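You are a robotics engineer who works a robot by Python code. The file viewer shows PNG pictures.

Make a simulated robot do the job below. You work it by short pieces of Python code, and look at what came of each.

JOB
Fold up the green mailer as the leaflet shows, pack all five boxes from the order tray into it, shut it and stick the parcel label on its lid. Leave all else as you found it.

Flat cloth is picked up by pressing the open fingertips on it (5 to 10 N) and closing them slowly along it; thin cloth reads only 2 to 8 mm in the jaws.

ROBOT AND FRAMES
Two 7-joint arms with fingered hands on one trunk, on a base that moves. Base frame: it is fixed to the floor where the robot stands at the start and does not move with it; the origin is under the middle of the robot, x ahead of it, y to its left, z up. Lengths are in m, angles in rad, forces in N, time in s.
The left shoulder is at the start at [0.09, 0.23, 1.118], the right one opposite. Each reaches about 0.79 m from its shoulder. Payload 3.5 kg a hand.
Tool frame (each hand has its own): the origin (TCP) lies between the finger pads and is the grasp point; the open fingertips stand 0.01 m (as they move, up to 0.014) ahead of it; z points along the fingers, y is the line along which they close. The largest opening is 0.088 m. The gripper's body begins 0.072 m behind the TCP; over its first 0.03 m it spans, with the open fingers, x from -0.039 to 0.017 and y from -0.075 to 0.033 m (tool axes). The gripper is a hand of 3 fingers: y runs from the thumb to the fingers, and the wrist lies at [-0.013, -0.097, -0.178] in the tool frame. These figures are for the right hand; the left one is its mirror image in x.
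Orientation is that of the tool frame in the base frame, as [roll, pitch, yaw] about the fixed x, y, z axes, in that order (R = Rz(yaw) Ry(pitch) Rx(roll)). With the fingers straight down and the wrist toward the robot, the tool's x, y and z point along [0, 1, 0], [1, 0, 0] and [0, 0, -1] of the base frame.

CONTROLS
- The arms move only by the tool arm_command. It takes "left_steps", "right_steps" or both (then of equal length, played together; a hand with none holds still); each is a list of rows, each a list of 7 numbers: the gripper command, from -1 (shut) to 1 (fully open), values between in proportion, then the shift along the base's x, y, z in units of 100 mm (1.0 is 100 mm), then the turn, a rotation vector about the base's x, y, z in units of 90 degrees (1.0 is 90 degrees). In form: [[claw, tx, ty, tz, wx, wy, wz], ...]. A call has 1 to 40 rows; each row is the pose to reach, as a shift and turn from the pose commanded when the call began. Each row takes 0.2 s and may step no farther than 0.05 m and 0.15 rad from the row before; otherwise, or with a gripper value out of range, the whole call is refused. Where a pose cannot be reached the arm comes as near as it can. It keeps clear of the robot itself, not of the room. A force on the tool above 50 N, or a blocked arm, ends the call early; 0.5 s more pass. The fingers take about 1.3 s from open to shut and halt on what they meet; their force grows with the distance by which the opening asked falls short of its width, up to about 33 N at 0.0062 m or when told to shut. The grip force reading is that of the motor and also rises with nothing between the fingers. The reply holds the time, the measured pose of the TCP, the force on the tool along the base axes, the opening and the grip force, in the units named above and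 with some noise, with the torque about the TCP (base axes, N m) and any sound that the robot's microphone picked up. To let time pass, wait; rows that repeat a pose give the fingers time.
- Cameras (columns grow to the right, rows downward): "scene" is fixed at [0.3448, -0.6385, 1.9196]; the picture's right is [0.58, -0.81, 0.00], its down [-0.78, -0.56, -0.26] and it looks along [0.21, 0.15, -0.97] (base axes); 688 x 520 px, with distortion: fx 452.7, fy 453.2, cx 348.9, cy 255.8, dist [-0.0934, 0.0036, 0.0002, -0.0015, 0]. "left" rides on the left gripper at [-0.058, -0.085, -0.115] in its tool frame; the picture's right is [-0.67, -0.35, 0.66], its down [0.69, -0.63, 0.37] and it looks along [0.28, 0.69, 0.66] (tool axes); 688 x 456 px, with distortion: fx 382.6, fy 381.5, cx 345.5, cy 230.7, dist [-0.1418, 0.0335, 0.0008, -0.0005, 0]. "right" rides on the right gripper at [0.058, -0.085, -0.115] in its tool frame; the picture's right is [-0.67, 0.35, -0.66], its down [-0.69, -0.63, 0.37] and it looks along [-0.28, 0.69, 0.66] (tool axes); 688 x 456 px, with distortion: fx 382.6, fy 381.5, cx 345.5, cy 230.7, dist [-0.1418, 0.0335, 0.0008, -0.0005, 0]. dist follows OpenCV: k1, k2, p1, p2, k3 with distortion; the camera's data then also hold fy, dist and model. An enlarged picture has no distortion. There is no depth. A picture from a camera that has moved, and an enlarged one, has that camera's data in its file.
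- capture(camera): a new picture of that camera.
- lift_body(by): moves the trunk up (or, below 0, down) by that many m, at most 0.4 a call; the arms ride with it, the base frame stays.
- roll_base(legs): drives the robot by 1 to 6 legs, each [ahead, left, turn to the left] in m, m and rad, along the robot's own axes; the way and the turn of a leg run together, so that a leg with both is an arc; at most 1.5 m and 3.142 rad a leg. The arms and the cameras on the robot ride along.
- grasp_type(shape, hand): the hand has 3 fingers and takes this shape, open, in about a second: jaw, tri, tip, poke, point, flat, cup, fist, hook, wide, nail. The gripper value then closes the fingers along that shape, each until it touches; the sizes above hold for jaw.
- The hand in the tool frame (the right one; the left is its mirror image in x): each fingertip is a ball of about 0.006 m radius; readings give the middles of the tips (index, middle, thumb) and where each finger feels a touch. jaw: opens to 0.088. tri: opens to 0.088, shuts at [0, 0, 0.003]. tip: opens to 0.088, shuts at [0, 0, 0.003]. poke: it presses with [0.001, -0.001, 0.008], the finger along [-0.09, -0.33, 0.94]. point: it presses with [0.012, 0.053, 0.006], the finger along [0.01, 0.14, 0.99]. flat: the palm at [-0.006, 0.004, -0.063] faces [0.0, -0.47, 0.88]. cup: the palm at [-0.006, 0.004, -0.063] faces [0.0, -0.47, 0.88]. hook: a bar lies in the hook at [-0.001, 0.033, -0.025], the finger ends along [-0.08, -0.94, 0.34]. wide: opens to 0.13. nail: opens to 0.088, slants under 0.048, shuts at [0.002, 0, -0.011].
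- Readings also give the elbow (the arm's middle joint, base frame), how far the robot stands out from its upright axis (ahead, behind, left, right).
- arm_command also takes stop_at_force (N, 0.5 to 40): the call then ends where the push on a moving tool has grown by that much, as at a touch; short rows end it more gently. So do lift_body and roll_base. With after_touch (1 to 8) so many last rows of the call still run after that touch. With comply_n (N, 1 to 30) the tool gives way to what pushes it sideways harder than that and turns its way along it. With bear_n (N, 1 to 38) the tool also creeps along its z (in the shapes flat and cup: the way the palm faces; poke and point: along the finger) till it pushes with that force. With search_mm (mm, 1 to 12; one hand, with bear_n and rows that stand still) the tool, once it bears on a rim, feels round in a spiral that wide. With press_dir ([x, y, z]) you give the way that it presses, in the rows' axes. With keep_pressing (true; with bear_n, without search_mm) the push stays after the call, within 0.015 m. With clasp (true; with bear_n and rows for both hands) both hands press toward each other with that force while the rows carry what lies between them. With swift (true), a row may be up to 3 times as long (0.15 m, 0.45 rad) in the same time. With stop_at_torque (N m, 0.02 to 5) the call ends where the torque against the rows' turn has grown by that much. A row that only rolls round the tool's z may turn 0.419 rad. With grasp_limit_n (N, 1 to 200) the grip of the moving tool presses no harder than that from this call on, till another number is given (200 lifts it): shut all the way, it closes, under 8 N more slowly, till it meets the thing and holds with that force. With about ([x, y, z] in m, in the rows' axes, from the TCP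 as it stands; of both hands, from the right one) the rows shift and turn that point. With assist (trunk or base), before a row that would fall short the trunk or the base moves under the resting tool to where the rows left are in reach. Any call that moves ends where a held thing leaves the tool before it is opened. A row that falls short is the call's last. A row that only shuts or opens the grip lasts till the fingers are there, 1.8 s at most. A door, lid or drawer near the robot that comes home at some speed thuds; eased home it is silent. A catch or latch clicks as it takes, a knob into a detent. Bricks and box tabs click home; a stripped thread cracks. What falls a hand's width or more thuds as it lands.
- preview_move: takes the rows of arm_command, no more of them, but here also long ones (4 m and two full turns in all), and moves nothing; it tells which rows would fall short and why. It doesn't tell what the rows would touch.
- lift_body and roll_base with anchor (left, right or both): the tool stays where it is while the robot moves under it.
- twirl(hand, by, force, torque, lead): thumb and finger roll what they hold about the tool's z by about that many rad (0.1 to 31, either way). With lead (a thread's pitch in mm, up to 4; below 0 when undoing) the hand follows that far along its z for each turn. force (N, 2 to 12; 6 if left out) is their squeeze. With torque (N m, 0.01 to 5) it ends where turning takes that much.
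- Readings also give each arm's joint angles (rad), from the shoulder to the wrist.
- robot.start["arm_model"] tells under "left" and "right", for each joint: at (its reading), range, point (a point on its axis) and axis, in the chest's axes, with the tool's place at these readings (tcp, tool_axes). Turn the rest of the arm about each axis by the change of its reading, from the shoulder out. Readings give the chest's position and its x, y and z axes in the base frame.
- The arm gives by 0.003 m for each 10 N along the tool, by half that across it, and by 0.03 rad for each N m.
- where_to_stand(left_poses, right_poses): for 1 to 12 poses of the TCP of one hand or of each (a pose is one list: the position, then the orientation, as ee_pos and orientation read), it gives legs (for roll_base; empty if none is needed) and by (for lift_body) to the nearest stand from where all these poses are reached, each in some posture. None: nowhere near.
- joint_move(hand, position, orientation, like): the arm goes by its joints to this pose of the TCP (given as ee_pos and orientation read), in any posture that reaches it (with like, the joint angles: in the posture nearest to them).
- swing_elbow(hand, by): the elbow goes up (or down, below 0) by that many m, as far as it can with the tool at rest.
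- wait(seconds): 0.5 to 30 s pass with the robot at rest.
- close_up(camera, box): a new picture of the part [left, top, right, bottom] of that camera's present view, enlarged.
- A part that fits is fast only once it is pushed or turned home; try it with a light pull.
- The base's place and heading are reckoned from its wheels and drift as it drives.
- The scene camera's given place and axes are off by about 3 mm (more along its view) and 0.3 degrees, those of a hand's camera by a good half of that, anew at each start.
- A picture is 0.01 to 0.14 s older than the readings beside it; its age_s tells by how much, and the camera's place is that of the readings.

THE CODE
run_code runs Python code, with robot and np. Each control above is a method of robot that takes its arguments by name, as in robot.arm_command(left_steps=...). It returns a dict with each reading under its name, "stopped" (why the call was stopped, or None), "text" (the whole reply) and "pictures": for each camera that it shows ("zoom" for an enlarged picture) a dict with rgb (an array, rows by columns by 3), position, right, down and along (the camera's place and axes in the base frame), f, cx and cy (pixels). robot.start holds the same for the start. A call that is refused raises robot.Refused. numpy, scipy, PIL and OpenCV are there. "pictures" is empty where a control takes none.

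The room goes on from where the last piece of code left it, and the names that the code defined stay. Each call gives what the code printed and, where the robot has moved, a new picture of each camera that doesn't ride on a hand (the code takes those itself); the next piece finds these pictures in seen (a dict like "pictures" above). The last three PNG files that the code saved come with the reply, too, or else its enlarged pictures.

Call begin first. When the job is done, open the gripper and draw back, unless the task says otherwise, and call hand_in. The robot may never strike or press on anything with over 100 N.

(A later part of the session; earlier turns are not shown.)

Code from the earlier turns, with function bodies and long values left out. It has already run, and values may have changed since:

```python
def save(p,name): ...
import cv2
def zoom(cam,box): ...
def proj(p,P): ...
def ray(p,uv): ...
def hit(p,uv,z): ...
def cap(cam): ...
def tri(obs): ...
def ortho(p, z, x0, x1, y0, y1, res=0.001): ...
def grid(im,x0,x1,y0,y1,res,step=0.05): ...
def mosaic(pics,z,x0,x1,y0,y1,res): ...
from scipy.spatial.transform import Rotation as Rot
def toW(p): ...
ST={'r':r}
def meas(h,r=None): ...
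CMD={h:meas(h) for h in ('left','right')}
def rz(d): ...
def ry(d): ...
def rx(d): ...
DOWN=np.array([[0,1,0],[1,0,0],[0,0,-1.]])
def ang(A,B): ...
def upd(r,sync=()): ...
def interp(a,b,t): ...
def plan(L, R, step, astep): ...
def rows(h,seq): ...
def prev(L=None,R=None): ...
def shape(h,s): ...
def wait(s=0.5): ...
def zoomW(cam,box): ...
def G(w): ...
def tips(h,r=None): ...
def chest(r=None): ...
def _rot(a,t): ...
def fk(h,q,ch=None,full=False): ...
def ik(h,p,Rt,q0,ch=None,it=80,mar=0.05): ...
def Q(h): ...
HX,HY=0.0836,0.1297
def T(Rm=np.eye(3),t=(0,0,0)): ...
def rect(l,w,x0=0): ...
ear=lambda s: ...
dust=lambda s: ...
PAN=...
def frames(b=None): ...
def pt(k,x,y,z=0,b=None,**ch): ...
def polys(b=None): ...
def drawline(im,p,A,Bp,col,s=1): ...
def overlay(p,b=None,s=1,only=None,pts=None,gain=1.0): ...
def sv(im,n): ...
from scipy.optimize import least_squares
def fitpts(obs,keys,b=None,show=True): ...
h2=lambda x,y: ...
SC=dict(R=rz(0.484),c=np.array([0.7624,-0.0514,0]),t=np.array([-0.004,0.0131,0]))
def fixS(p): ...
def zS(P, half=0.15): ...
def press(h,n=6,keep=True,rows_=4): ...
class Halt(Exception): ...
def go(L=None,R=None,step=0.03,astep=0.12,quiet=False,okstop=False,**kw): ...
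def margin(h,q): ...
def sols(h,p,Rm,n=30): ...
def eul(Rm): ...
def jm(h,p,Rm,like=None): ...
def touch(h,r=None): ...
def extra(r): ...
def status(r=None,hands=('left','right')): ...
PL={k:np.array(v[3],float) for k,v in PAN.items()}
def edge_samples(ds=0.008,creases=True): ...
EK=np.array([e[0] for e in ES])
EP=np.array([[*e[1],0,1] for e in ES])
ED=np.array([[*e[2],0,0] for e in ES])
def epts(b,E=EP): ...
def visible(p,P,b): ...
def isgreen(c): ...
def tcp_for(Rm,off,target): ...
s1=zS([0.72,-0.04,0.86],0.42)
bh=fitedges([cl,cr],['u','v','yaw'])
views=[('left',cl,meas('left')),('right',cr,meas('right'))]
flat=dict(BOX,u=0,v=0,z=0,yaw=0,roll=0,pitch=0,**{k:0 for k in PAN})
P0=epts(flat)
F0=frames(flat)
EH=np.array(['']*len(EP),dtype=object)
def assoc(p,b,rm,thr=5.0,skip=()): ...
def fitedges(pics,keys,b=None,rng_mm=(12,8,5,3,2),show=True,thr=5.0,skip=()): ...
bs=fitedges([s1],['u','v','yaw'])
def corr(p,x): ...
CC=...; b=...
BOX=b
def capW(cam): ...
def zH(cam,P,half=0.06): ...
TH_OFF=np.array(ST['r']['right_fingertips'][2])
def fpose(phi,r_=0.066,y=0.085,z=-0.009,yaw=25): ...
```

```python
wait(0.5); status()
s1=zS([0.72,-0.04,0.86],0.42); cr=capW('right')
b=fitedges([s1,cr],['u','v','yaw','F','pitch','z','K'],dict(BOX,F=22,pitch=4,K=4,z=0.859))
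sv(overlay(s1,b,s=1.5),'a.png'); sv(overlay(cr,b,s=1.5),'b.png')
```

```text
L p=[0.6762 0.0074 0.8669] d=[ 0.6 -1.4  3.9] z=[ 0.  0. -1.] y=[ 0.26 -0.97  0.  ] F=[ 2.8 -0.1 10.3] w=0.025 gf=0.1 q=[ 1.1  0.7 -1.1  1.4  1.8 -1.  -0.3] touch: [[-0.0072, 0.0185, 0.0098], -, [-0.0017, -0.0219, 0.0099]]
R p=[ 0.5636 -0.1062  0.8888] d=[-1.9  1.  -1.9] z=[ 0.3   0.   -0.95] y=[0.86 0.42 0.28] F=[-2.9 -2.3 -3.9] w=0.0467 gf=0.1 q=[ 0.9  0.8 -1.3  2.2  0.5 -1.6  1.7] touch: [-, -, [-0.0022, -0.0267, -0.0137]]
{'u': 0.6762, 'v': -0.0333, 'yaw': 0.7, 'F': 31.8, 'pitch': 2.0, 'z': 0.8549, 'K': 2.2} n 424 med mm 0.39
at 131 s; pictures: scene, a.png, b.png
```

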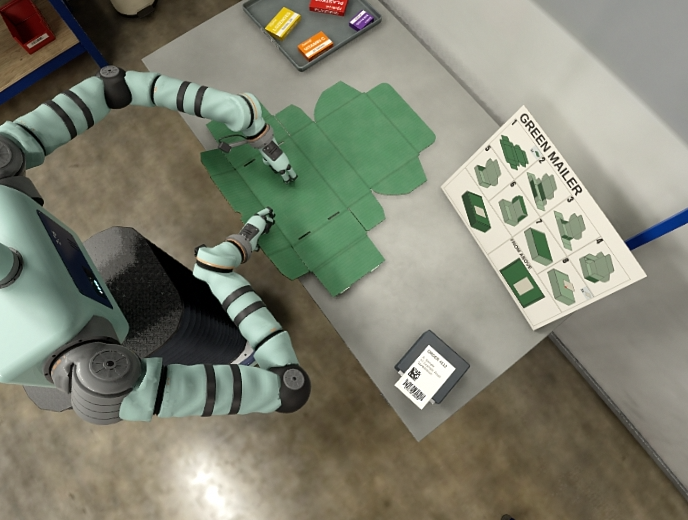

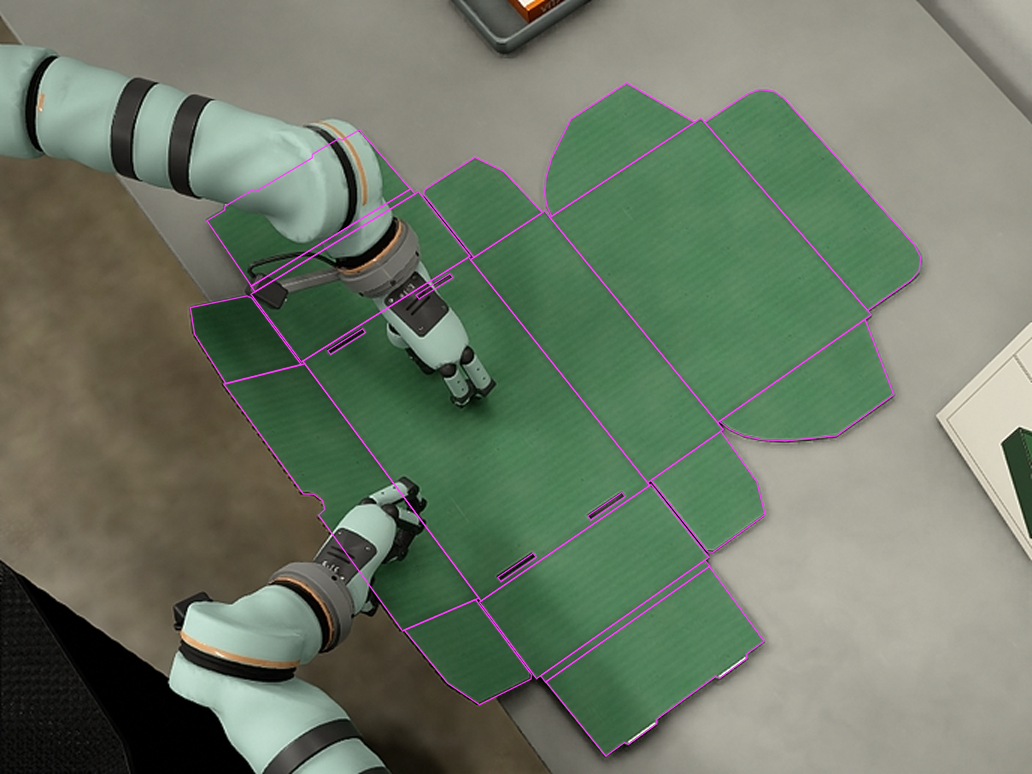

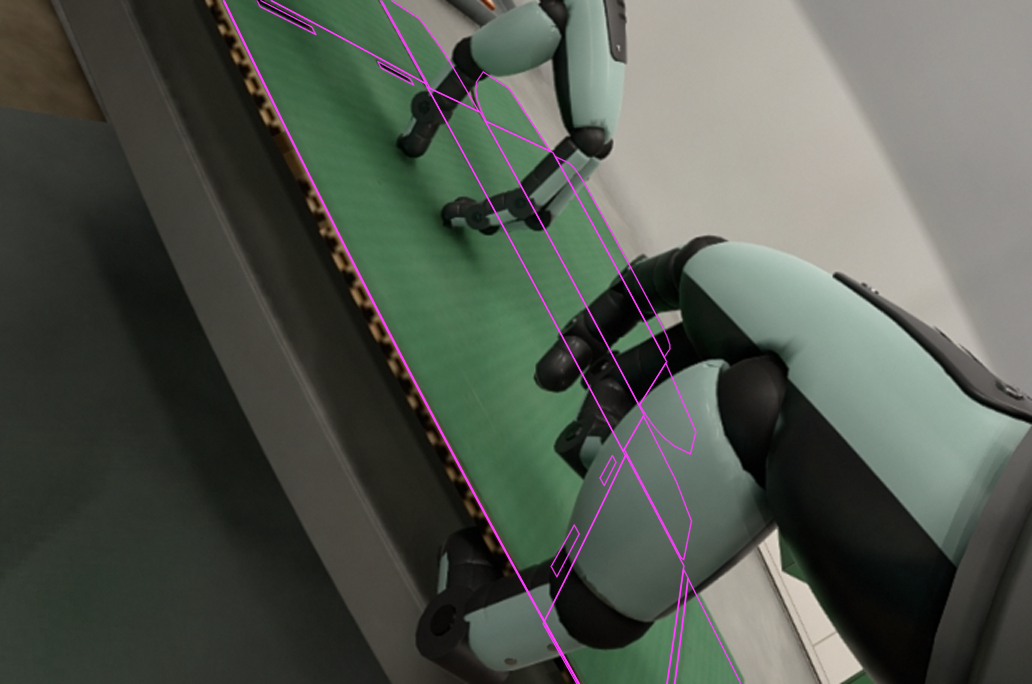

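```python
press('left',22,rows_=6)
BOX=dict(BOX,u=b['u'],v=b['v'],yaw=b['yaw'])
go(R=[fpose(45,0.063)],step=0.003)
for a in (60,75,90):
    go(R=[fpose(x,0.063) for x in (a-10,a-5,a)],step=0.007)
wait(0.5); status()
s1=zS([0.72,-0.04,0.86],0.42); cr=capW('right')
b=fitedges([s1,cr],['u','v','yaw','F'],dict(BOX,F=82))
sv(overlay(s1,b,s=1.5),'a.png'); sv(overlay(cr,b,s=1.5),'b.png')
```

```text
L p=[0.6749 0.0071 0.8632] d=[0. 0. 0.] z=[ 0.  0. -1.] y=[ 0.26 -0.97 -0.  ] F=[ 2.5  1.8 23.2] w=0.0247 gf=0.0 q=[ 1.1  0.6 -1.1  1.3  1.8 -1.  -0.3] touch: [[-0.0077, 0.0194, 0.0102], -, [-0.002, -0.0223, 0.0098]]
R p=[ 0.5705 -0.1055  0.8894] d=[-1.5  2.2  0.8] z=[ 0.3  -0.   -0.95] y=[0.86 0.42 0.28] F=[-4.4  0.6 -1.1] w=0.0468 gf=0.0 q=[ 0.9  0.8 -1.3  2.2  0.5 -1.6  1.7] touch: [-, -, [-0.0008, -0.0263, -0.0139]]
R p=[ 0.5823 -0.1061  0.8991] d=[-0.9  1.4  1.6] z=[ 0.21 -0.   -0.98] y=[0.89 0.42 0.19] F=[-3.9  0.1 -2.5] w=0.0469 gf=0.1 q=[ 1.   0.8 -1.3  2.2  0.7 -1.5  1.7] touch: [-, -, [-0.0011, -0.0263, -0.0129]]
R p=[ 0.596  -0.106   0.9033] d=[-0.7  1.4  0.3] z=[ 0.11  0.   -0.99] y=[0.9  0.42 0.1 ] F=[-3.1 -0.1 -3.2] w=0.046 gf=0.0 q=[ 1.1  0.8 -1.3  2.1  0.9 -1.4  1.6] touch: [-, -, [-0.0011, -0.0251, -0.0122]]
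R p=[ 0.6106 -0.1068  0.9047] d=[-1.2  0.4 -0. ] z=[ 0.01  0.   -1.  ] y=[0.91 0.42 0.01] F=[-3.8  1.  -2.2] w=0.0463 gf=0.0 q=[ 1.1  0.8 -1.2  2.   1.  -1.4  1.5] touch: [-, -, [-0.0012, -0.0249, -0.0113]]
L p=[0.6767 0.0063 0.8628] d=[ 1.8 -0.8 -0.4] z=[ 0.   -0.01 -1.  ] y=[ 0.26 -0.97  0.01] F=[ 4.4 -0.4 21.5] w=0.0256 gf=0.1 q=[ 1.1  0.6 -1.1  1.3  1.8 -1.  -0.3] touch: [[-0.0074, 0.0182, 0.0103], -, [-0.0072, -0.0234, 0.0103]]
R p=[ 0.6105 -0.1069  0.905 ] d=[-1.3  0.3  0.3] z=[ 0.01 -0.   -1.  ] y=[0.91 0.42 0.01] F=[-3.8 -0.3 -2.4] w=0.0463 gf=0.0 q=[ 1.1  0.8 -1.2  2.   1.  -1.4  1.5] touch: [-, -, [-0.0018, -0.0255, -0.0117]]
{'u': 0.6759, 'v': -0.0339, 'yaw': 0.6, 'F': 87.2} n 384 med mm 0.51
at 138 s; pictures: scene, a.png, b.png
```

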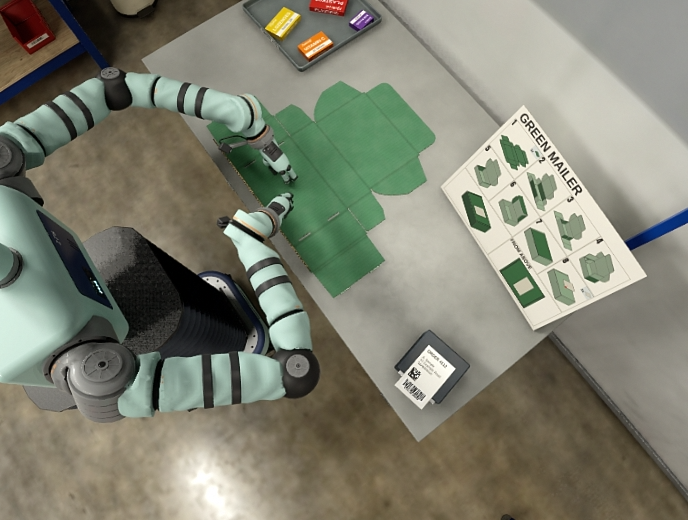

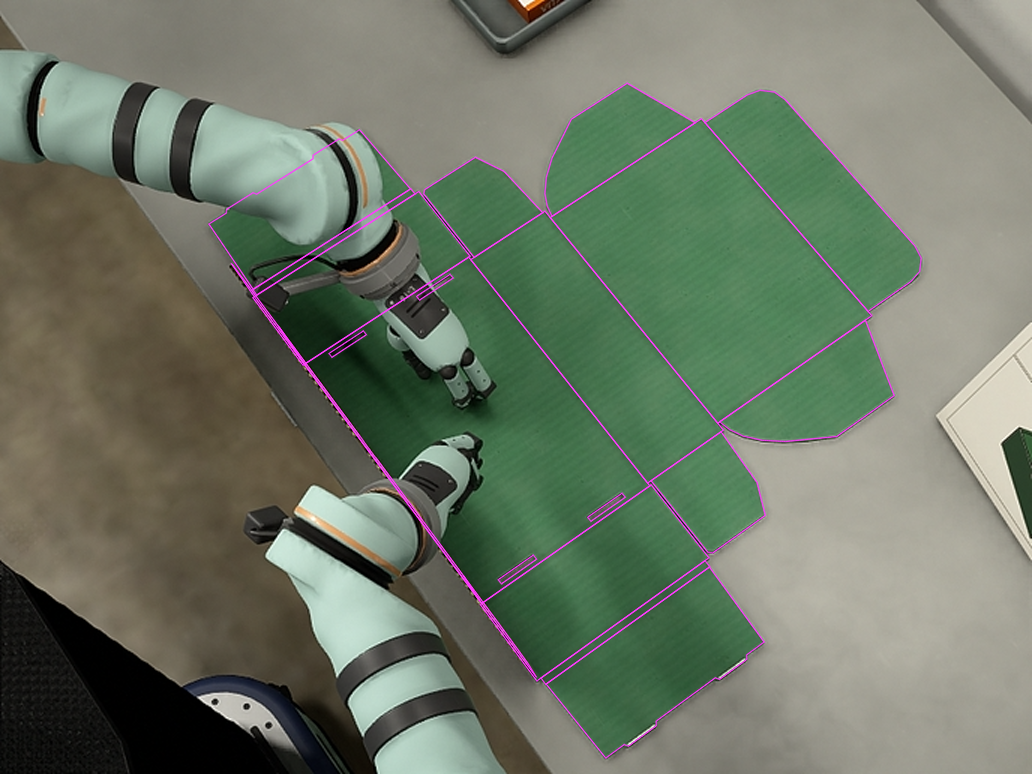

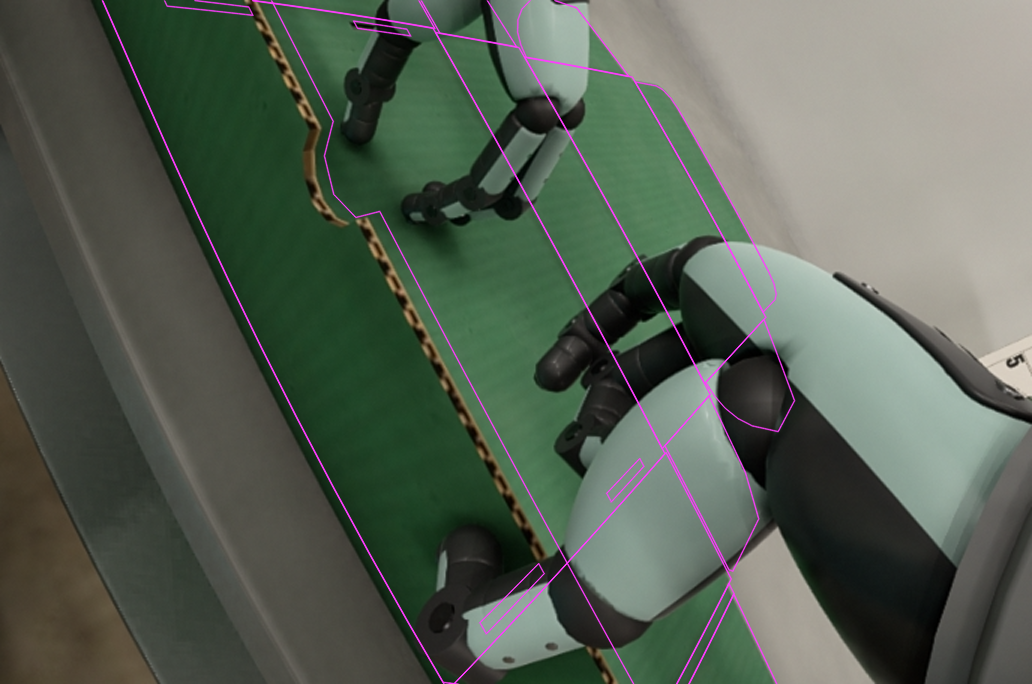

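```python
for a in (80,70,60,50,40):
    go(R=[fpose(x,0.063) for x in (a+5,a)],step=0.007)
cr=capW('right'); s1=zS([0.72,-0.04,0.86],0.42)
for f0 in (50,60,70): b=fitedges([s1,cr],['F'],dict(BOX,F=f0))
sv(overlay(cr,b,s=1.5),'b.png')
```

```text
R p=[ 0.6009 -0.1061  0.9046] d=[-0.7  1.2  0.5] z=[ 0.07 -0.   -1.  ] y=[0.9  0.42 0.06] F=[-2.   0.2 -0.9] w=0.046 gf=0.0 q=[ 1.1  0.8 -1.3  2.1  0.9 -1.4  1.6] touch: [-, -, [-0.0026, -0.0255, -0.012]]
R p=[ 0.5916 -0.1056  0.9014] d=[-0.4  1.8 -0.2] z=[ 0.13 -0.   -0.99] y=[0.9  0.42 0.12] F=[-1.4  0.8  0.1] w=0.0469 gf=0.1 q=[ 1.1  0.8 -1.3  2.1  0.8 -1.5  1.6] touch: [-, -, [-0.0034, -0.0244, -0.013]]
R p=[ 0.5818 -0.1056  0.8972] d=[-1.3  1.9 -0.3] z=[ 0.2   0.   -0.98] y=[0.89 0.42 0.19] F=[ 0.1  0.3 -0.3] w=0.0471 gf=0.0 q=[ 1.   0.8 -1.3  2.2  0.7 -1.5  1.7] touch: [-, -, [-0.0032, -0.0248, -0.0129]]
R p=[ 0.5752 -0.1061  0.8913] d=[-0.2  1.5 -0.6] z=[ 0.27 -0.   -0.96] y=[0.87 0.42 0.25] F=[-0.2 -1.1 -0.8] w=0.0464 gf=0.1 q=[ 1.   0.8 -1.3  2.2  0.6 -1.5  1.7] 
R p=[ 0.5678 -0.107   0.8847] d=[-1.1  0.7 -0.3] z=[ 0.33  0.   -0.94] y=[0.85 0.42 0.3 ] F=[-0.3  0.2 -0.3] w=0.0464 gf=0.0 q=[ 0.9  0.8 -1.3  2.2  0.5 -1.6  1.7] 
{'F': 55.4} n 340 med mm 0.58
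{'F': 55.4} n 340 med mm 0.58
{'F': 55.4} n 340 med mm 0.58
at 143 s; pictures: scene, b.png
```

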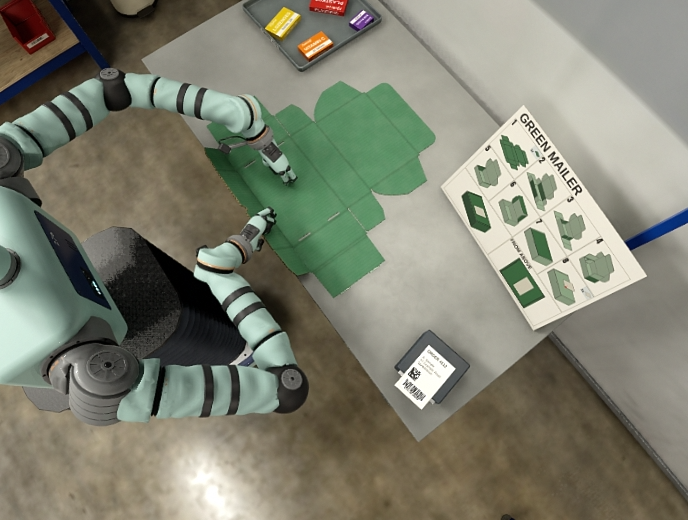

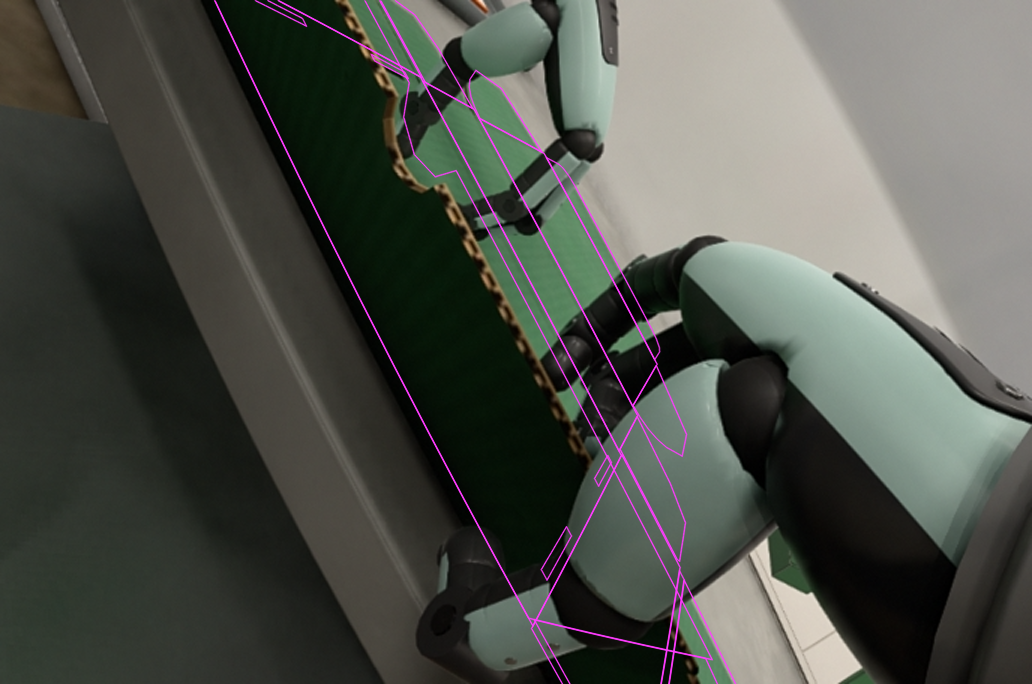

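```python
go(R=[fpose(x,0.063) for x in range(50,124,6)],step=0.008)
wait(0.5); cr=capW('right'); s1=zS([0.72,-0.04,0.86],0.42)
b=fitedges([s1,cr],['u','v','yaw','F'],dict(BOX,F=116)); sv(overlay(cr,b,s=1),'a.png')
go(R=[fpose(x,0.063) for x in range(116,73,-6)],step=0.008)
wait(2); cr=capW('right'); s1=zS([0.72,-0.04,0.86],0.42)
b=fitedges([s1,cr],['u','v','yaw','F'],dict(BOX,F=86)); sv(overlay(cr,b,s=1),'b.png')
```

```text
R p=[ 0.6441 -0.1045  0.8964] d=[-0.2  2.2  0.9] z=[-0.17  0.   -0.99] y=[ 0.9   0.42 -0.15] F=[-4.2  0.3  0.2] w=0.0463 gf=0.0 q=[ 1.2  0.8 -1.2  1.7  1.3 -1.3  1.3] touch: [-, -, [-0.0028, -0.0255, -0.0044]]
{'u': 0.6753, 'v': -0.0337, 'yaw': 0.6, 'F': 118.8} n 428 med mm 0.63
R p=[ 0.5959 -0.1059  0.9034] d=[0.1 1.4 0.6] z=[ 0.11 -0.01 -0.99] y=[0.9  0.42 0.1 ] F=[-0.2 -0.1 -0.2] w=0.0463 gf=0.0 q=[ 1.1  0.8 -1.3  2.1  0.9 -1.4  1.6] 
{'u': 0.6756, 'v': -0.0339, 'yaw': 0.6, 'F': 81.2} n 337 med mm 0.34
at 151 s; pictures: scene, a.png, b.png
```

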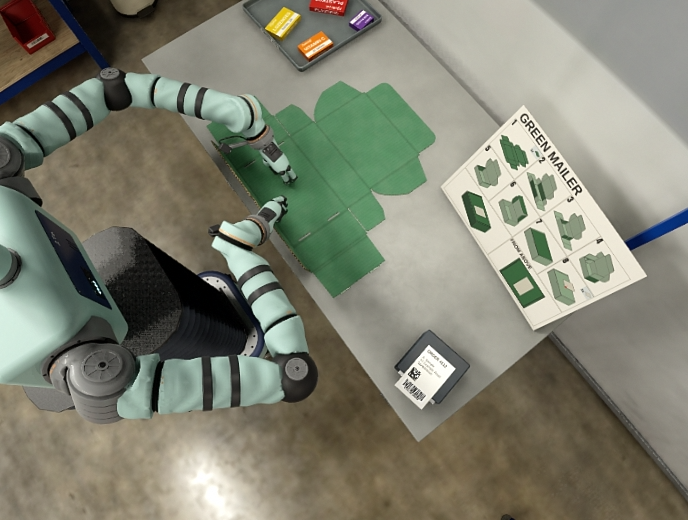

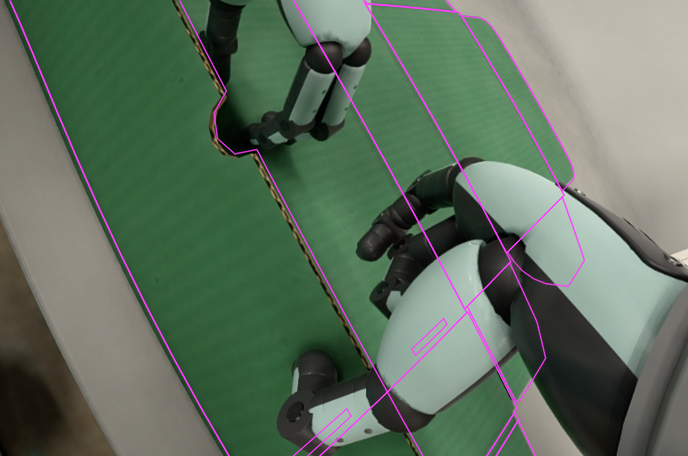

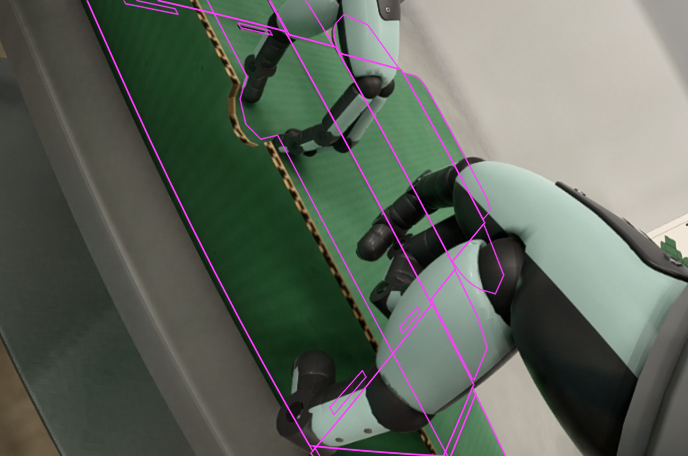

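```python
BOX=b
pl=meas('left')[0]; CMD['left']=(pl,rz(-75)@DOWN)
go(L=[(pl+[0,0,0.012],None),([0.70,0.012,0.875],None),([0.70,0.012,0.865],None)],step=0.01); press('left',22,rows_=5)
go(R=[fpose(x,0.063) for x in list(range(80,131,6))+[133]],step=0.008)
wait(0.5); cr=capW('right'); s1=zS([0.72,-0.04,0.86],0.42)
b=fitedges([s1,cr],['u','v','yaw','F'],dict(BOX,F=130)); sv(overlay(cr,b,s=1),'a.png')
go(R=[fpose(x,0.063) for x in range(128,77,-6)],step=0.008)
wait(2); cr=capW('right'); s1=zS([0.72,-0.04,0.86],0.42)
b=fitedges([s1,cr],['u','v','yaw','F'],dict(BOX,F=88)); sv(overlay(cr,b,s=1),'b.png')
```

```text
L p=[0.6996 0.0124 0.8634] d=[-0.4  0.4 -1.6] z=[ 0. -0. -1.] y=[ 0.26 -0.97  0.01] F=[-0.8  1.5 19.4] w=0.0265 gf=0.2 q=[ 1.1  0.6 -1.1  1.2  1.9 -1.1 -0.4] touch: [[-0.0074, 0.0185, 0.0098], [0.0052, 0.0162, 0.0091], [-0.0033, -0.0221, 0.01]]
L p=[0.6995 0.0123 0.8636] d=[0. 0. 0.] z=[-0.  0. -1.] y=[ 0.26 -0.97 -0.  ] F=[-1.1  0.8 22.6] w=0.0249 gf=0.0 q=[ 1.1  0.6 -1.1  1.2  1.9 -1.1 -0.4] touch: [[-0.0076, 0.0203, 0.0099], [0.0059, 0.0171, 0.0092], [-0.0027, -0.0217, 0.0102]]
R p=[ 0.6539 -0.1047  0.8895] d=[0.5 2.6 1.4] z=[-0.22 -0.   -0.98] y=[ 0.88  0.42 -0.2 ] F=[-4.6  0.2  1.3] w=0.0465 gf=0.1 q=[ 1.2  0.7 -1.3  1.6  1.4 -1.2  1.2] touch: [-, -, [-0.002, -0.0261, -0.003]]
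{'u': 0.6755, 'v': -0.034, 'yaw': 0.7, 'F': 129.5} n 413 med mm 0.61
R p=[ 0.6011 -0.1074  0.9039] d=[ 0.   0.5 -0.2] z=[ 0.07 -0.   -1.  ] y=[0.9  0.42 0.06] F=[-0.1  0.8  0.1] w=0.0466 gf=0.0 q=[ 1.1  0.8 -1.3  2.1  0.9 -1.4  1.6] 
{'u': 0.6756, 'v': -0.0341, 'yaw': 0.7, 'F': 85.5} n 401 med mm 0.48
at 161 s; pictures: scene, a.png, b.png
```

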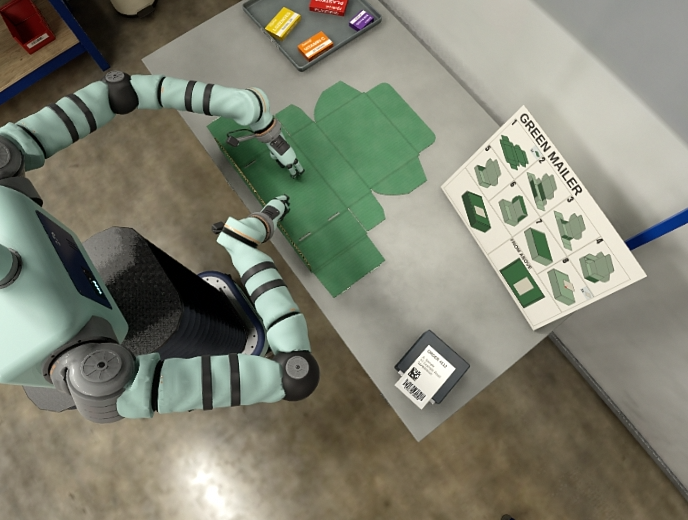

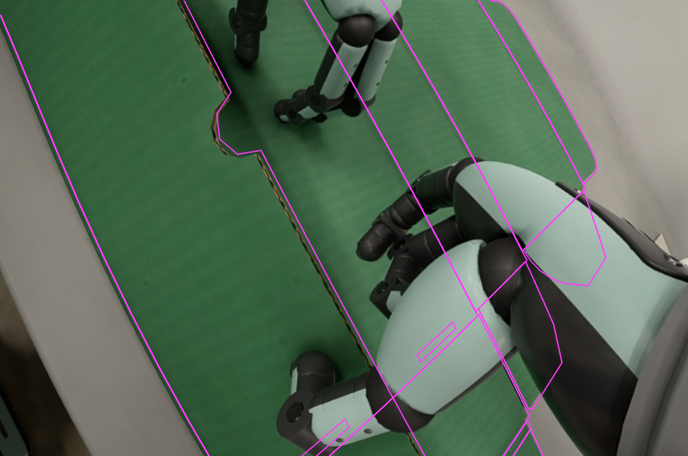

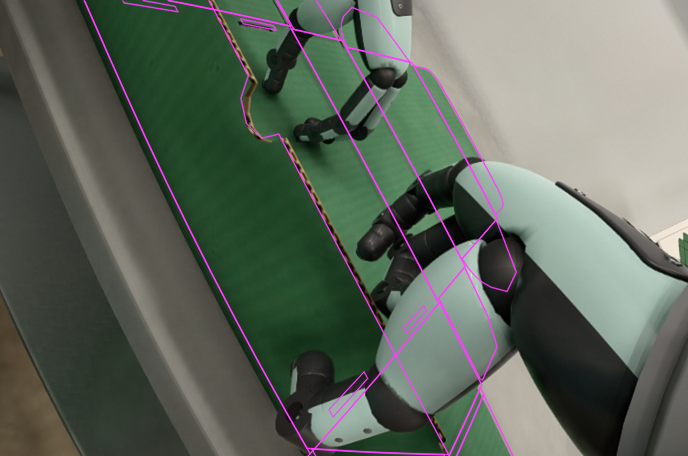

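```python
BOX=dict(b,F=87)
pr=CMD['right'][0].copy(); pl=meas('left')[0]; CMD['left']=(pl,rz(-75)@DOWN)
go(R=(pr+[0,0,0.07],None),L=(pl+[0,0,0.07],None),step=0.02)
shape('right','jaw')
go(R=([0.60,-0.17,1.0],rz(20)@DOWN,G(0.03)),L=([0.66,0.10,0.98],rz(-60)@DOWN))
r=upd(robot.roll_base(legs=[[0.10,0,0]]),sync=('left','right')); print(r['robot x, y, heading']); wait(0.5)
def hand_caps(h,p,Rm,tp=None,q=None):
    s=1 if h=='right' else -1; tp=np.array(ST['r'][h+'_fingertips']) if tp is None else np.array(tp)
    M=lambda x,y,z:np.array([s*x,y,z])
    W_=M(-0.013,-0.097,-0.178); C=[('wrist',W_,M(-0.012,-0.066,-0.137),0.044),('palm',M(-0.006,-0.045,-0.112),M(-0.004,0.008,-0.078),0.021),
      ('tbase',M(0.004,-0.035,-0.095),M(0.002,-0.044,-0.055),0.017),('cam',M(0.063,-0.096,-0.126),M(0.063,-0.096,-0.126),0.026),('brk',M(0.0,-0.07,-0.14),M(0.06,-0.10,-0.135),0.012)]
    for i,x in((0,0.008),(1,-0.012)):
        a=M(x,0.02,-0.068); d=tp[i]-a; L_=np.linalg.norm(d); hgt=np.sqrt(max(0.0415**2-(L_/2)**2,1e-6)); n=np.array([0,d[2],-d[1]]); n/=np.linalg.norm(n)
        k=a+d/2+n*hgt; C+=[('f%dp'%i,a,k,0.008),('f%dd'%i,k,tp[i],0.007)]
    a=M(0.002,-0.044,-0.05); d=tp[2]-a; L_=np.linalg.norm(d); l1,l2=0.035,0.021; x_=np.clip((l1*l1-l2*l2+L_*L_)/(2*L_),-l1,l1); hgt=np.sqrt(l1*l1-x_*x_); n=np.array([0,-d[2],d[1]]); n/=np.linalg.norm(n)
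    k=a+d/L_*x_+n*hgt; C+=[('tp',a,k,0.009),('td',k,tp[2],0.007)]
    out=[(nm,p+Rm@a,p+Rm@b_,r_) for nm,a,b_,r_ in C]
    if q is not None:
        pts=fk(h,q,None,True)[2]; out+=[('fore',pts[3],pts[5],0.047),('upper',pts[1],pts[3],0.055)]
    return out
def draw_caps(im,p,caps,s=1):
    for nm,a,b_,r_ in caps:
        drawline(im,p,a,b_,(255,255,0),s)
        for X in (a,b_):
            zc=(X-p['position'])@p['along']
            if zc>0.05 and np.linalg.norm(X-p['position'])<1.6*zc:
                uv=(proj(p,X)[0]+0.5)*s-0.5; cv2.circle(im,(int(uv[0]),int(uv[1])),int(p['f']*s*r_/zc),(255,160,0),1,cv2.LINE_AA)
    return im
cl=capW('left');cr=capW('right'); s1=zS([0.72,-0.04,0.86],0.42)
bs=fitedges([s1],['u','v','yaw','F']); bh=fitedges([cl,cr],['u','v','yaw'])
cp=hand_caps('left',*meas('left'),q=Q('left'))+hand_caps('right',*meas('right'),q=Q('right'))
sv(draw_caps(overlay(s1,bs,s=2),s1,cp,2),'a.png'); sv(draw_caps(overlay(cr,bh,s=1.5),cr,cp[:-2],1.5),'b.png')
```

```text
L p=[0.6991 0.0132 0.9228] d=[ -0.4   2.1 -10.9] z=[ 0. -0. -1.] y=[ 0.26 -0.97  0.  ] F=[-0.8 -0.1 -0.4] w=0.0248 gf=0.1 q=[ 1.2  0.7 -1.1  1.3  1.9 -1.2 -0.3] 
R p=[ 0.6024 -0.1067  0.9733] d=[ 1.3  1.2 -0.8] z=[ 0.07 -0.   -1.  ] y=[0.9  0.42 0.06] F=[ 0.4  0.  -0.1] w=0.0466 gf=0.1 q=[ 1.3  0.9 -1.2  2.2  1.2 -1.5  1.6] 
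right jaw [[0.0051, 0.0489, 0.0028], [-0.0091, 0.0441, 0.0038], [0.0002, -0.0484, 0.001]] 0.0797
L p=[0.6574 0.1018 0.9686] d=[ -2.6   1.8 -11.4] z=[ 0. -0. -1.] y=[ 0.5  -0.87  0.01] F=[-0.7  1.  -0.6] w=0.0248 gf=0.1 q=[ 1.2  1.1 -1.   1.7  1.8 -1.1  0.1] 
R p=[ 0.6006 -0.1683  1.0009] d=[0.6 1.7 0.9] z=[-0.  0. -1.] y=[0.94 0.34 0.  ] F=[ 0.  -0.7 -0.4] w=0.0345 gf=12.3 q=[ 1.3  1.1 -1.2  2.2  1.3 -1.4  1.6] 
[0.2155, -0.1193, -0.297]
{'u': 0.6758, 'v': -0.0342, 'yaw': 0.7, 'F': 92.2} n 314 med mm 0.45
{'u': 0.6764, 'v': -0.0323, 'yaw': 0.8} n 197 med mm 0.42
at 168 s; pictures: scene, a.png, b.png
```

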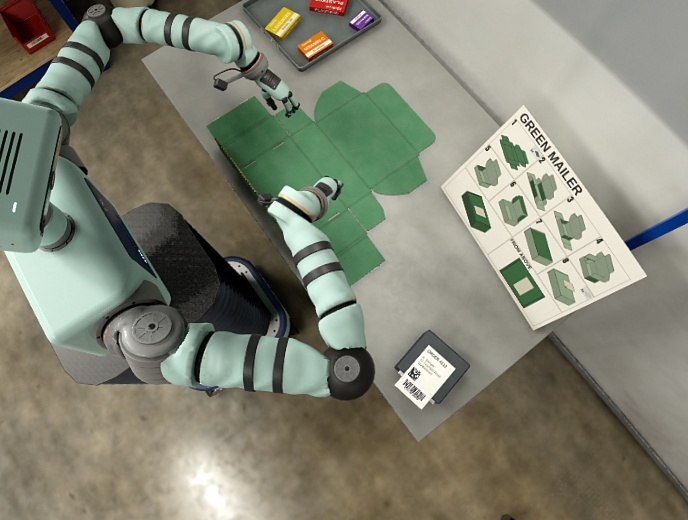

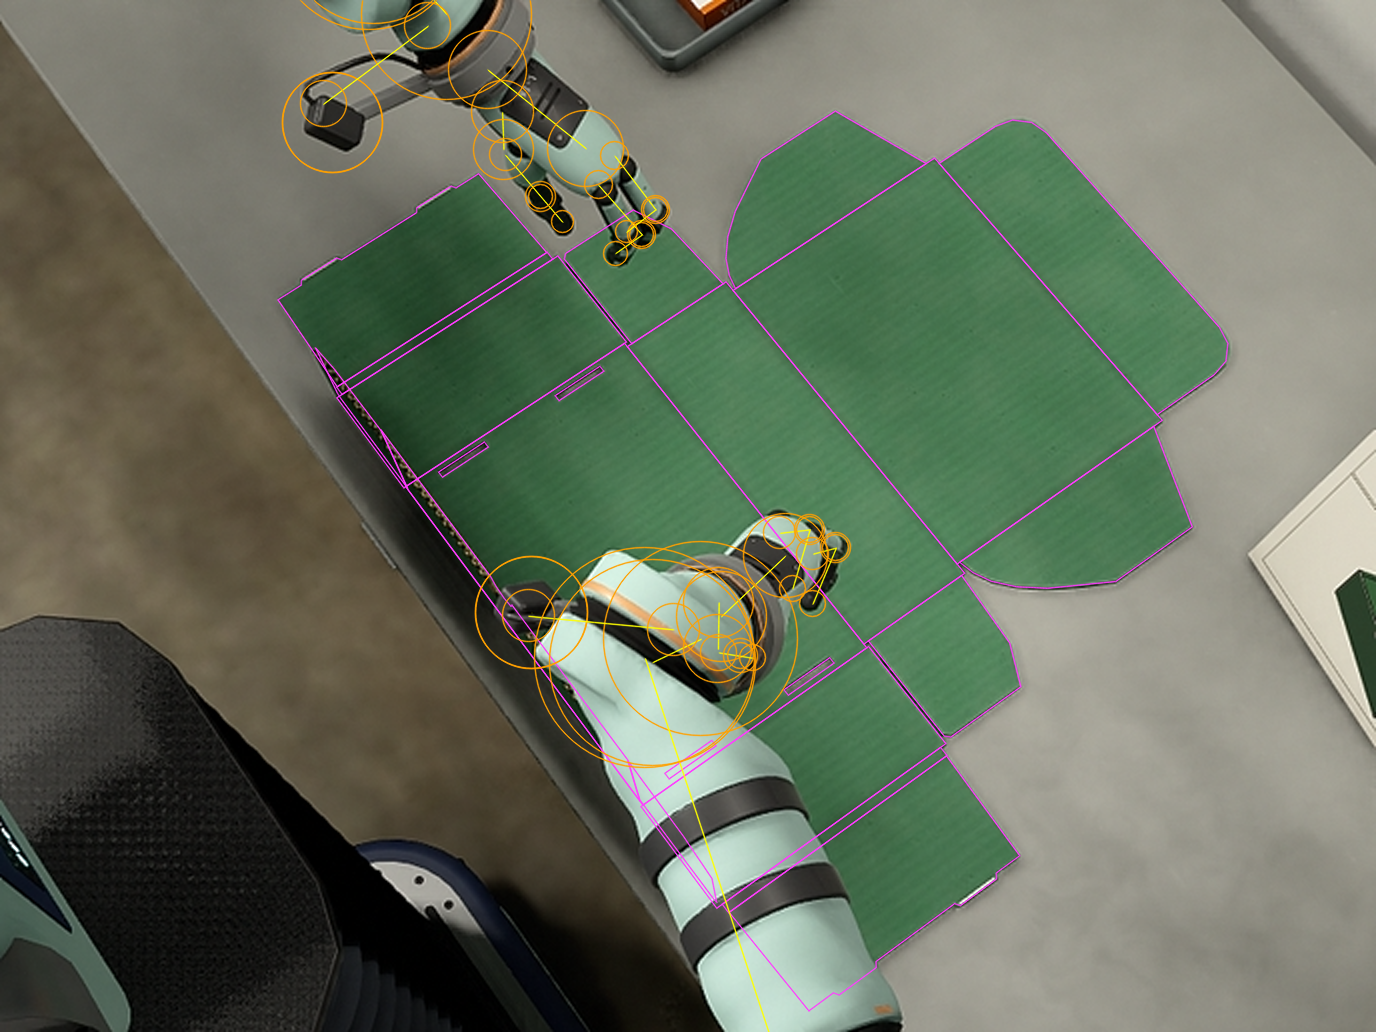

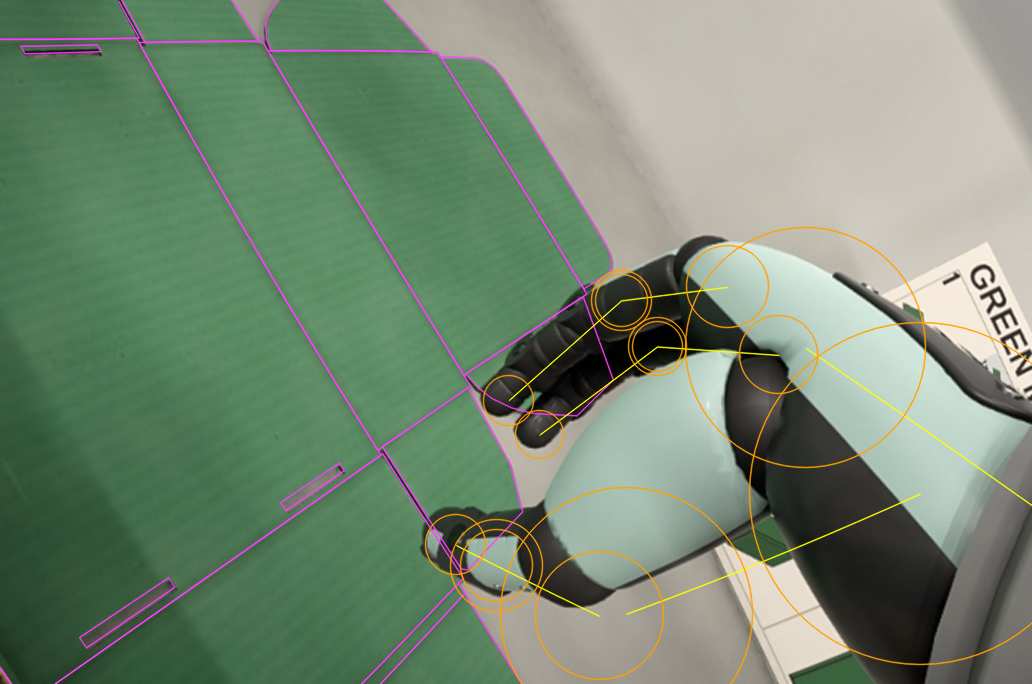

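```python
SC['t']=SC['t']+np.array([0.0005,0.0012,0]); BOX=dict(bh,F=89)
def sync(*hs):
    wait(0.5)
    for h in hs or ('left','right'): CMD[h]=meas(h)
def lift(h,d,step=0.02):
    CMD[h]=meas(h); p,Rm=CMD[h]; d=np.array([0,0,d]) if np.isscalar(d) else np.array(d)
    out=plan(*(((p+d,None),None) if h=='left' else (None,(p+d,None))),step,0.12)
    upd(robot.arm_command(**{h+'_steps':rows(h,out[h])})); sync(h)
sync()
def pdist(P,M,poly):
    Pl=(P-M[:3,3])@M[:3,:3]; a=poly; b_=np.roll(poly,-1,0); e=b_-a; w=Pl[:,None,:2]-a[None]
    t=np.clip((w*e).sum(-1)/(e*e).sum(-1),0,1); d2=np.linalg.norm(w-t[...,None]*e,axis=-1).min(1)
    y=Pl[:,1:2]; c=((a[:,1]>y)!=(b_[:,1]>y))&(Pl[:,0:1]<a[:,0]+(y-a[:,1])*e[:,0]/np.where(e[:,1]==0,1e-12,e[:,1]))
    d2[c.sum(1)%2==1]=0
    return np.hypot(d2,Pl[:,2]+0.0008)-0.0008
def cpts(caps,n=9):
    P=np.concatenate([a+(b_-a)*np.linspace(0,1,n if nm not in('fore','upper') else 25)[:,None] for nm,a,b_,r_ in caps])
    N=np.concatenate([[nm]*(n if nm not in('fore','upper') else 25) for nm,a,b_,r_ in caps]); Rr=np.concatenate([[r_]*(n if nm not in('fore','upper') else 25) for nm,a,b_,r_ in caps])
    return P,N,Rr
def clear(caps,b,thr=0.008,other=None):
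    P,N,Rr=cpts(caps); out={}
    ds={k:pdist(P,M,PL[k])-Rr for k,M in frames(b).items()}
    ds['table']=np.hypot(np.maximum(P[:,2]-0.851,0),np.maximum(0.557-P[:,0],0))-Rr
    ds['tray']=np.linalg.norm(np.maximum(np.stack([0.885-P[:,0],0.235-P[:,1],P[:,2]-0.895],1),0),axis=1)-Rr
    ds['leaflet']=np.linalg.norm(np.maximum(np.stack([0.965+0.3*(P[:,2]-0.85)-P[:,0],P[:,1]+0.25,P[:,2]-1.13],1),0),axis=1)-Rr
    ds['printer']=np.linalg.norm(np.maximum(np.stack([np.abs(P[:,0]-0.68)-0.1,np.abs(P[:,1]+0.6)-0.09,P[:,2]-0.95],1),0),axis=1)-Rr
    if other is not None:
        P2,N2,R2=cpts(other); ds['other']=(np.linalg.norm(P[:,None]-P2[None],axis=-1)-R2[None]).min(1)-Rr
    for k,d in ds.items():
        for nm in dict.fromkeys(N[d<thr]): out[f'{nm}-{k}']=int(round(d[N==nm].min()*1000))
    return out
def jawtips(h,w):
    s=1 if h=='right' else -1; return [[s*0.005,w/2+0.0055,0.003],[-s*0.009,w/2+0.006,0.003],[0,-w/2-0.006,0.002]]
def check(h,seq,tp=None,q=None,other=None,thr=0.008):
    q=Q(h) if q is None else q
    for lab,pose,b in seq:
        q,e=ik(h,pose[0],pose[1],q)
        print(lab,np.round(pose[0],3),'q',np.round(q,1),'ERR %.3f'%e if e>0.002 else '',clear(hand_caps(h,pose[0],pose[1],tp,q),b,thr,other))
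    return q
def tilt_back(al,b=None):
    b=b or BOX; c=pt('B',HX,0,b=b); Rm=rz(b['yaw'])@ry(al); p=c-Rm@np.array([HX,0,0])
    return dict(b,u=p[0],v=p[1],z=p[2],pitch=al,K=al)
def g1(al):
    b=tilt_back(al); return (pt('F',0.060,0.045,-0.001,b=b),rz(BOX['yaw'])@ry(al)@DOWN)
HL=(pt('K',0.050,0.035,0.011),rz(-80)@DOWN)
ql=check('left',[(a,HL,tilt_back(a)) for a in (0,30,45,55,65)],jawtips('left',0.025))
check('right',[(a,g1(a),tilt_back(a)) for a in (0,15,30,45,55,65)],jawtips('right',0.003),other=hand_caps('left',*HL,q=ql))
```

```text
0 [0.81  0.004 0.864] q [ 1.2  0.5 -1.1  1.   2.  -1.2 -0.6]  {'f0d-K': 1, 'f1d-K': 1, 'td-K': 2, 'f0d-table': 3, 'f1d-table': 3, 'td-table': 4}
30 [0.81  0.004 0.864] q [ 1.2  0.5 -1.1  1.   2.  -1.2 -0.6]  {'f0d-K': 1, 'f1d-K': 1, 'td-K': 2, 'f0d-table': 3, 'f1d-table': 3, 'td-table': 4}
45 [0.81  0.004 0.864] q [ 1.2  0.5 -1.1  1.   2.  -1.2 -0.6]  {'f0d-K': 1, 'f1d-K': 1, 'td-K': 2, 'fore-FL': -1, 'f0d-table': 3, 'f1d-table': 3, 'td-table': 4}
55 [0.81  0.004 0.864] q [ 1.2  0.5 -1.1  1.   2.  -1.2 -0.6]  {'fore-F': 6, 'f0d-K': 1, 'f1d-K': 1, 'td-K': 2, 'fore-FL': -22, 'f0d-table': 3, 'f1d-table': 3, 'td-table': 4}
65 [0.81  0.004 0.864] q [ 1.2  0.5 -1.1  1.   2.  -1.2 -0.6]  {'cam-B': 7, 'wrist-F': 4, 'cam-F': 6, 'fore-F': -14, 'f0d-K': 1, 'f1d-K': 1, 'td-K': 2, 'wrist-FL': 6, 'cam-FL': 7, 'fore-FL': -33, 'f0d-table': 3, 'f1d-table': 3, 'td-table': 4}
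0 [ 0.591 -0.078  0.913] q [ 1.3  0.6 -1.5  2.3  1.3 -2.2  2.7]  {'f0d-F': -1, 'f1d-F': -1, 'td-F': 0}
15 [ 0.613 -0.078  0.955] q [ 1.4  0.7 -1.3  2.2  1.7 -2.   2.4]  {'f0d-F': -1, 'f1d-F': -1, 'td-F': 0}
30 [ 0.644 -0.078  0.99 ] q [ 1.5  0.7 -1.2  1.9  2.  -1.9  2.1]  {'f0d-F': -1, 'f1d-F': -1, 'td-F': 0}
45 [ 0.683 -0.077  1.015] q [ 1.5  0.6 -1.2  1.5  2.4 -2.1  1.9]  {'f0d-F': -1, 'f1d-F': -1, 'td-F': 0}
55 [ 0.713 -0.077  1.026] q [ 1.6  0.5 -1.2  1.1  2.6 -2.2  1.7]  {'f0d-F': -1, 'f1d-F': -1, 'td-F': 0}
65 [ 0.743 -0.076  1.032] q [ 1.7  0.1 -1.2  0.3  2.8 -2.7  1.6]  {'f0d-F': -1, 'f1d-F': -1, 'td-F': 0}
at 168 s; pictures: scene
```

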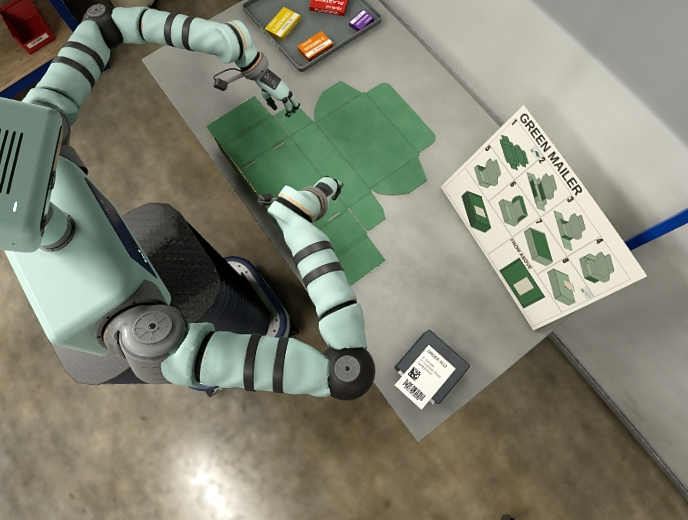

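```python
for y in (0.085,):
  for yw in (-70,-90,-110):
    for tl in (0,12):
      HL=(pt('K',0.048,y,0.011),rx(-tl)@rz(yw)@DOWN); print(y,yw,tl,HL[1][:,2])
      for q0 in (Q('left'),[1.7,0.7,-1.8,1.2,2.0,-0.8,-0.6]):
        q,e=ik('left',*HL,q0); print('   ',np.round(q,1),round(e,3),fk('left',q,None,True)[2][3],[{k:v for k,v in clear(hand_caps('left',*HL,jawtips('left',0.025),q),tilt_back(a),0.02).items() if k[:2] not in('f0','f1','td','tp')} for a in(50,60)])
```

```text
0.085 -70 0 [ 0.  0. -1.]
    [ 1.1  0.7 -1.1  1.2  1.9 -1.1 -0.4] 0.0 [0.5531 0.3123 1.0872] [{'cam-F': 19, 'cam-FL': 9, 'brk-FL': 18, 'fore-FL': -1}, {'cam-B': 14, 'cam-F': 13, 'wrist-FL': 6, 'cam-FL': 2, 'brk-FL': 9, 'fore-FL': -21, 'cam-SL': 5}]
    [ 1.4  0.7 -1.6  1.2  2.3 -0.7 -0.6] 0.0 [0.577  0.3064 1.1623] [{'cam-F': 19, 'cam-FL': 9, 'brk-FL': 18, 'fore-FL': 16}, {'cam-B': 14, 'cam-F': 13, 'wrist-FL': 6, 'cam-FL': 2, 'brk-FL': 9, 'fore-FL': -10, 'cam-SL': 5}]
0.085 -70 12 [ 0.     -0.2079 -0.9781]
    [ 1.   0.7 -0.9  1.2  2.1 -1.  -0.6] 0.0 [0.5372 0.3214 1.064 ] [{'fore-FL': 6, 'cam-SL': 18, 'fore-IL': 18}, {'wrist-FL': 17, 'cam-FL': 16, 'fore-FL': -9, 'cam-SL': -3, 'brk-SL': 16, 'cam-TL': 10, 'cam-IL': 15, 'fore-IL': -3}]
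    [ 1.2  0.8 -1.4  1.2  2.5 -0.7 -0.9] 0.0 [0.56   0.3263 1.1256] [{'fore-FL': 15, 'cam-SL': 18}, {'wrist-FL': 17, 'cam-FL': 16, 'fore-FL': -6, 'cam-SL': -3, 'brk-SL': 16, 'cam-TL': 10, 'cam-IL': 15}]
0.085 -90 0 [ 0.  0. -1.]
    [ 1.2  0.6 -1.   1.   2.2 -1.3 -0.8] 0.0 [0.5669 0.2796 1.0894] [{'fore-FL': 7}, {'cam-FL': 17, 'fore-FL': -12}]
    [ 1.4  0.6 -1.5  1.   2.6 -1.1 -1. ] 0.0 [0.583  0.28   1.1418] [{}, {'cam-FL': 17, 'fore-FL': 3}]
0.085 -90 12 [ 0.     -0.2079 -0.9781]
    [ 1.1  0.6 -0.9  0.9  2.3 -1.3 -1. ] 0.0 [0.5554 0.287  1.0695] [{'fore-FL': 11}, {'fore-FL': -3, 'cam-SL': 20, 'cam-TL': 20, 'fore-IL': 4}]
    [ 1.3  0.6 -1.4  0.9  2.7 -1.1 -1.2] 0.0 [0.5709 0.2937 1.1138] [{}, {'fore-FL': 3, 'cam-SL': 20, 'cam-TL': 20}]
0.085 -110 0 [ 0.  0. -1.]
    [ 1.3  0.4 -1.   0.6  2.4 -1.7 -1.1] 0.0 [0.5834 0.2249 1.1016] [{'fore-FL': 7}, {'fore-FL': -9}]
    [ 1.4  0.4 -1.5  0.6  2.7 -1.5 -1.3] 0.0 [0.5914 0.226  1.1287] [{}, {'fore-FL': 1}]
0.085 -110 12 [ 0.     -0.2079 -0.9781]
    [ 1.2  0.4 -0.9  0.5  2.5 -1.7 -1.3] 0.0 [0.5782 0.2299 1.0893] [{'fore-FL': 1}, {'fore-FL': -14}]
    [ 1.3  0.4 -1.3  0.5  2.8 -1.6 -1.4] 0.0 [0.584  0.2336 1.1066] [{'fore-FL': 9}, {'fore-FL': -8}]
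at 168 s; pictures: none, as the robot has not moved
```

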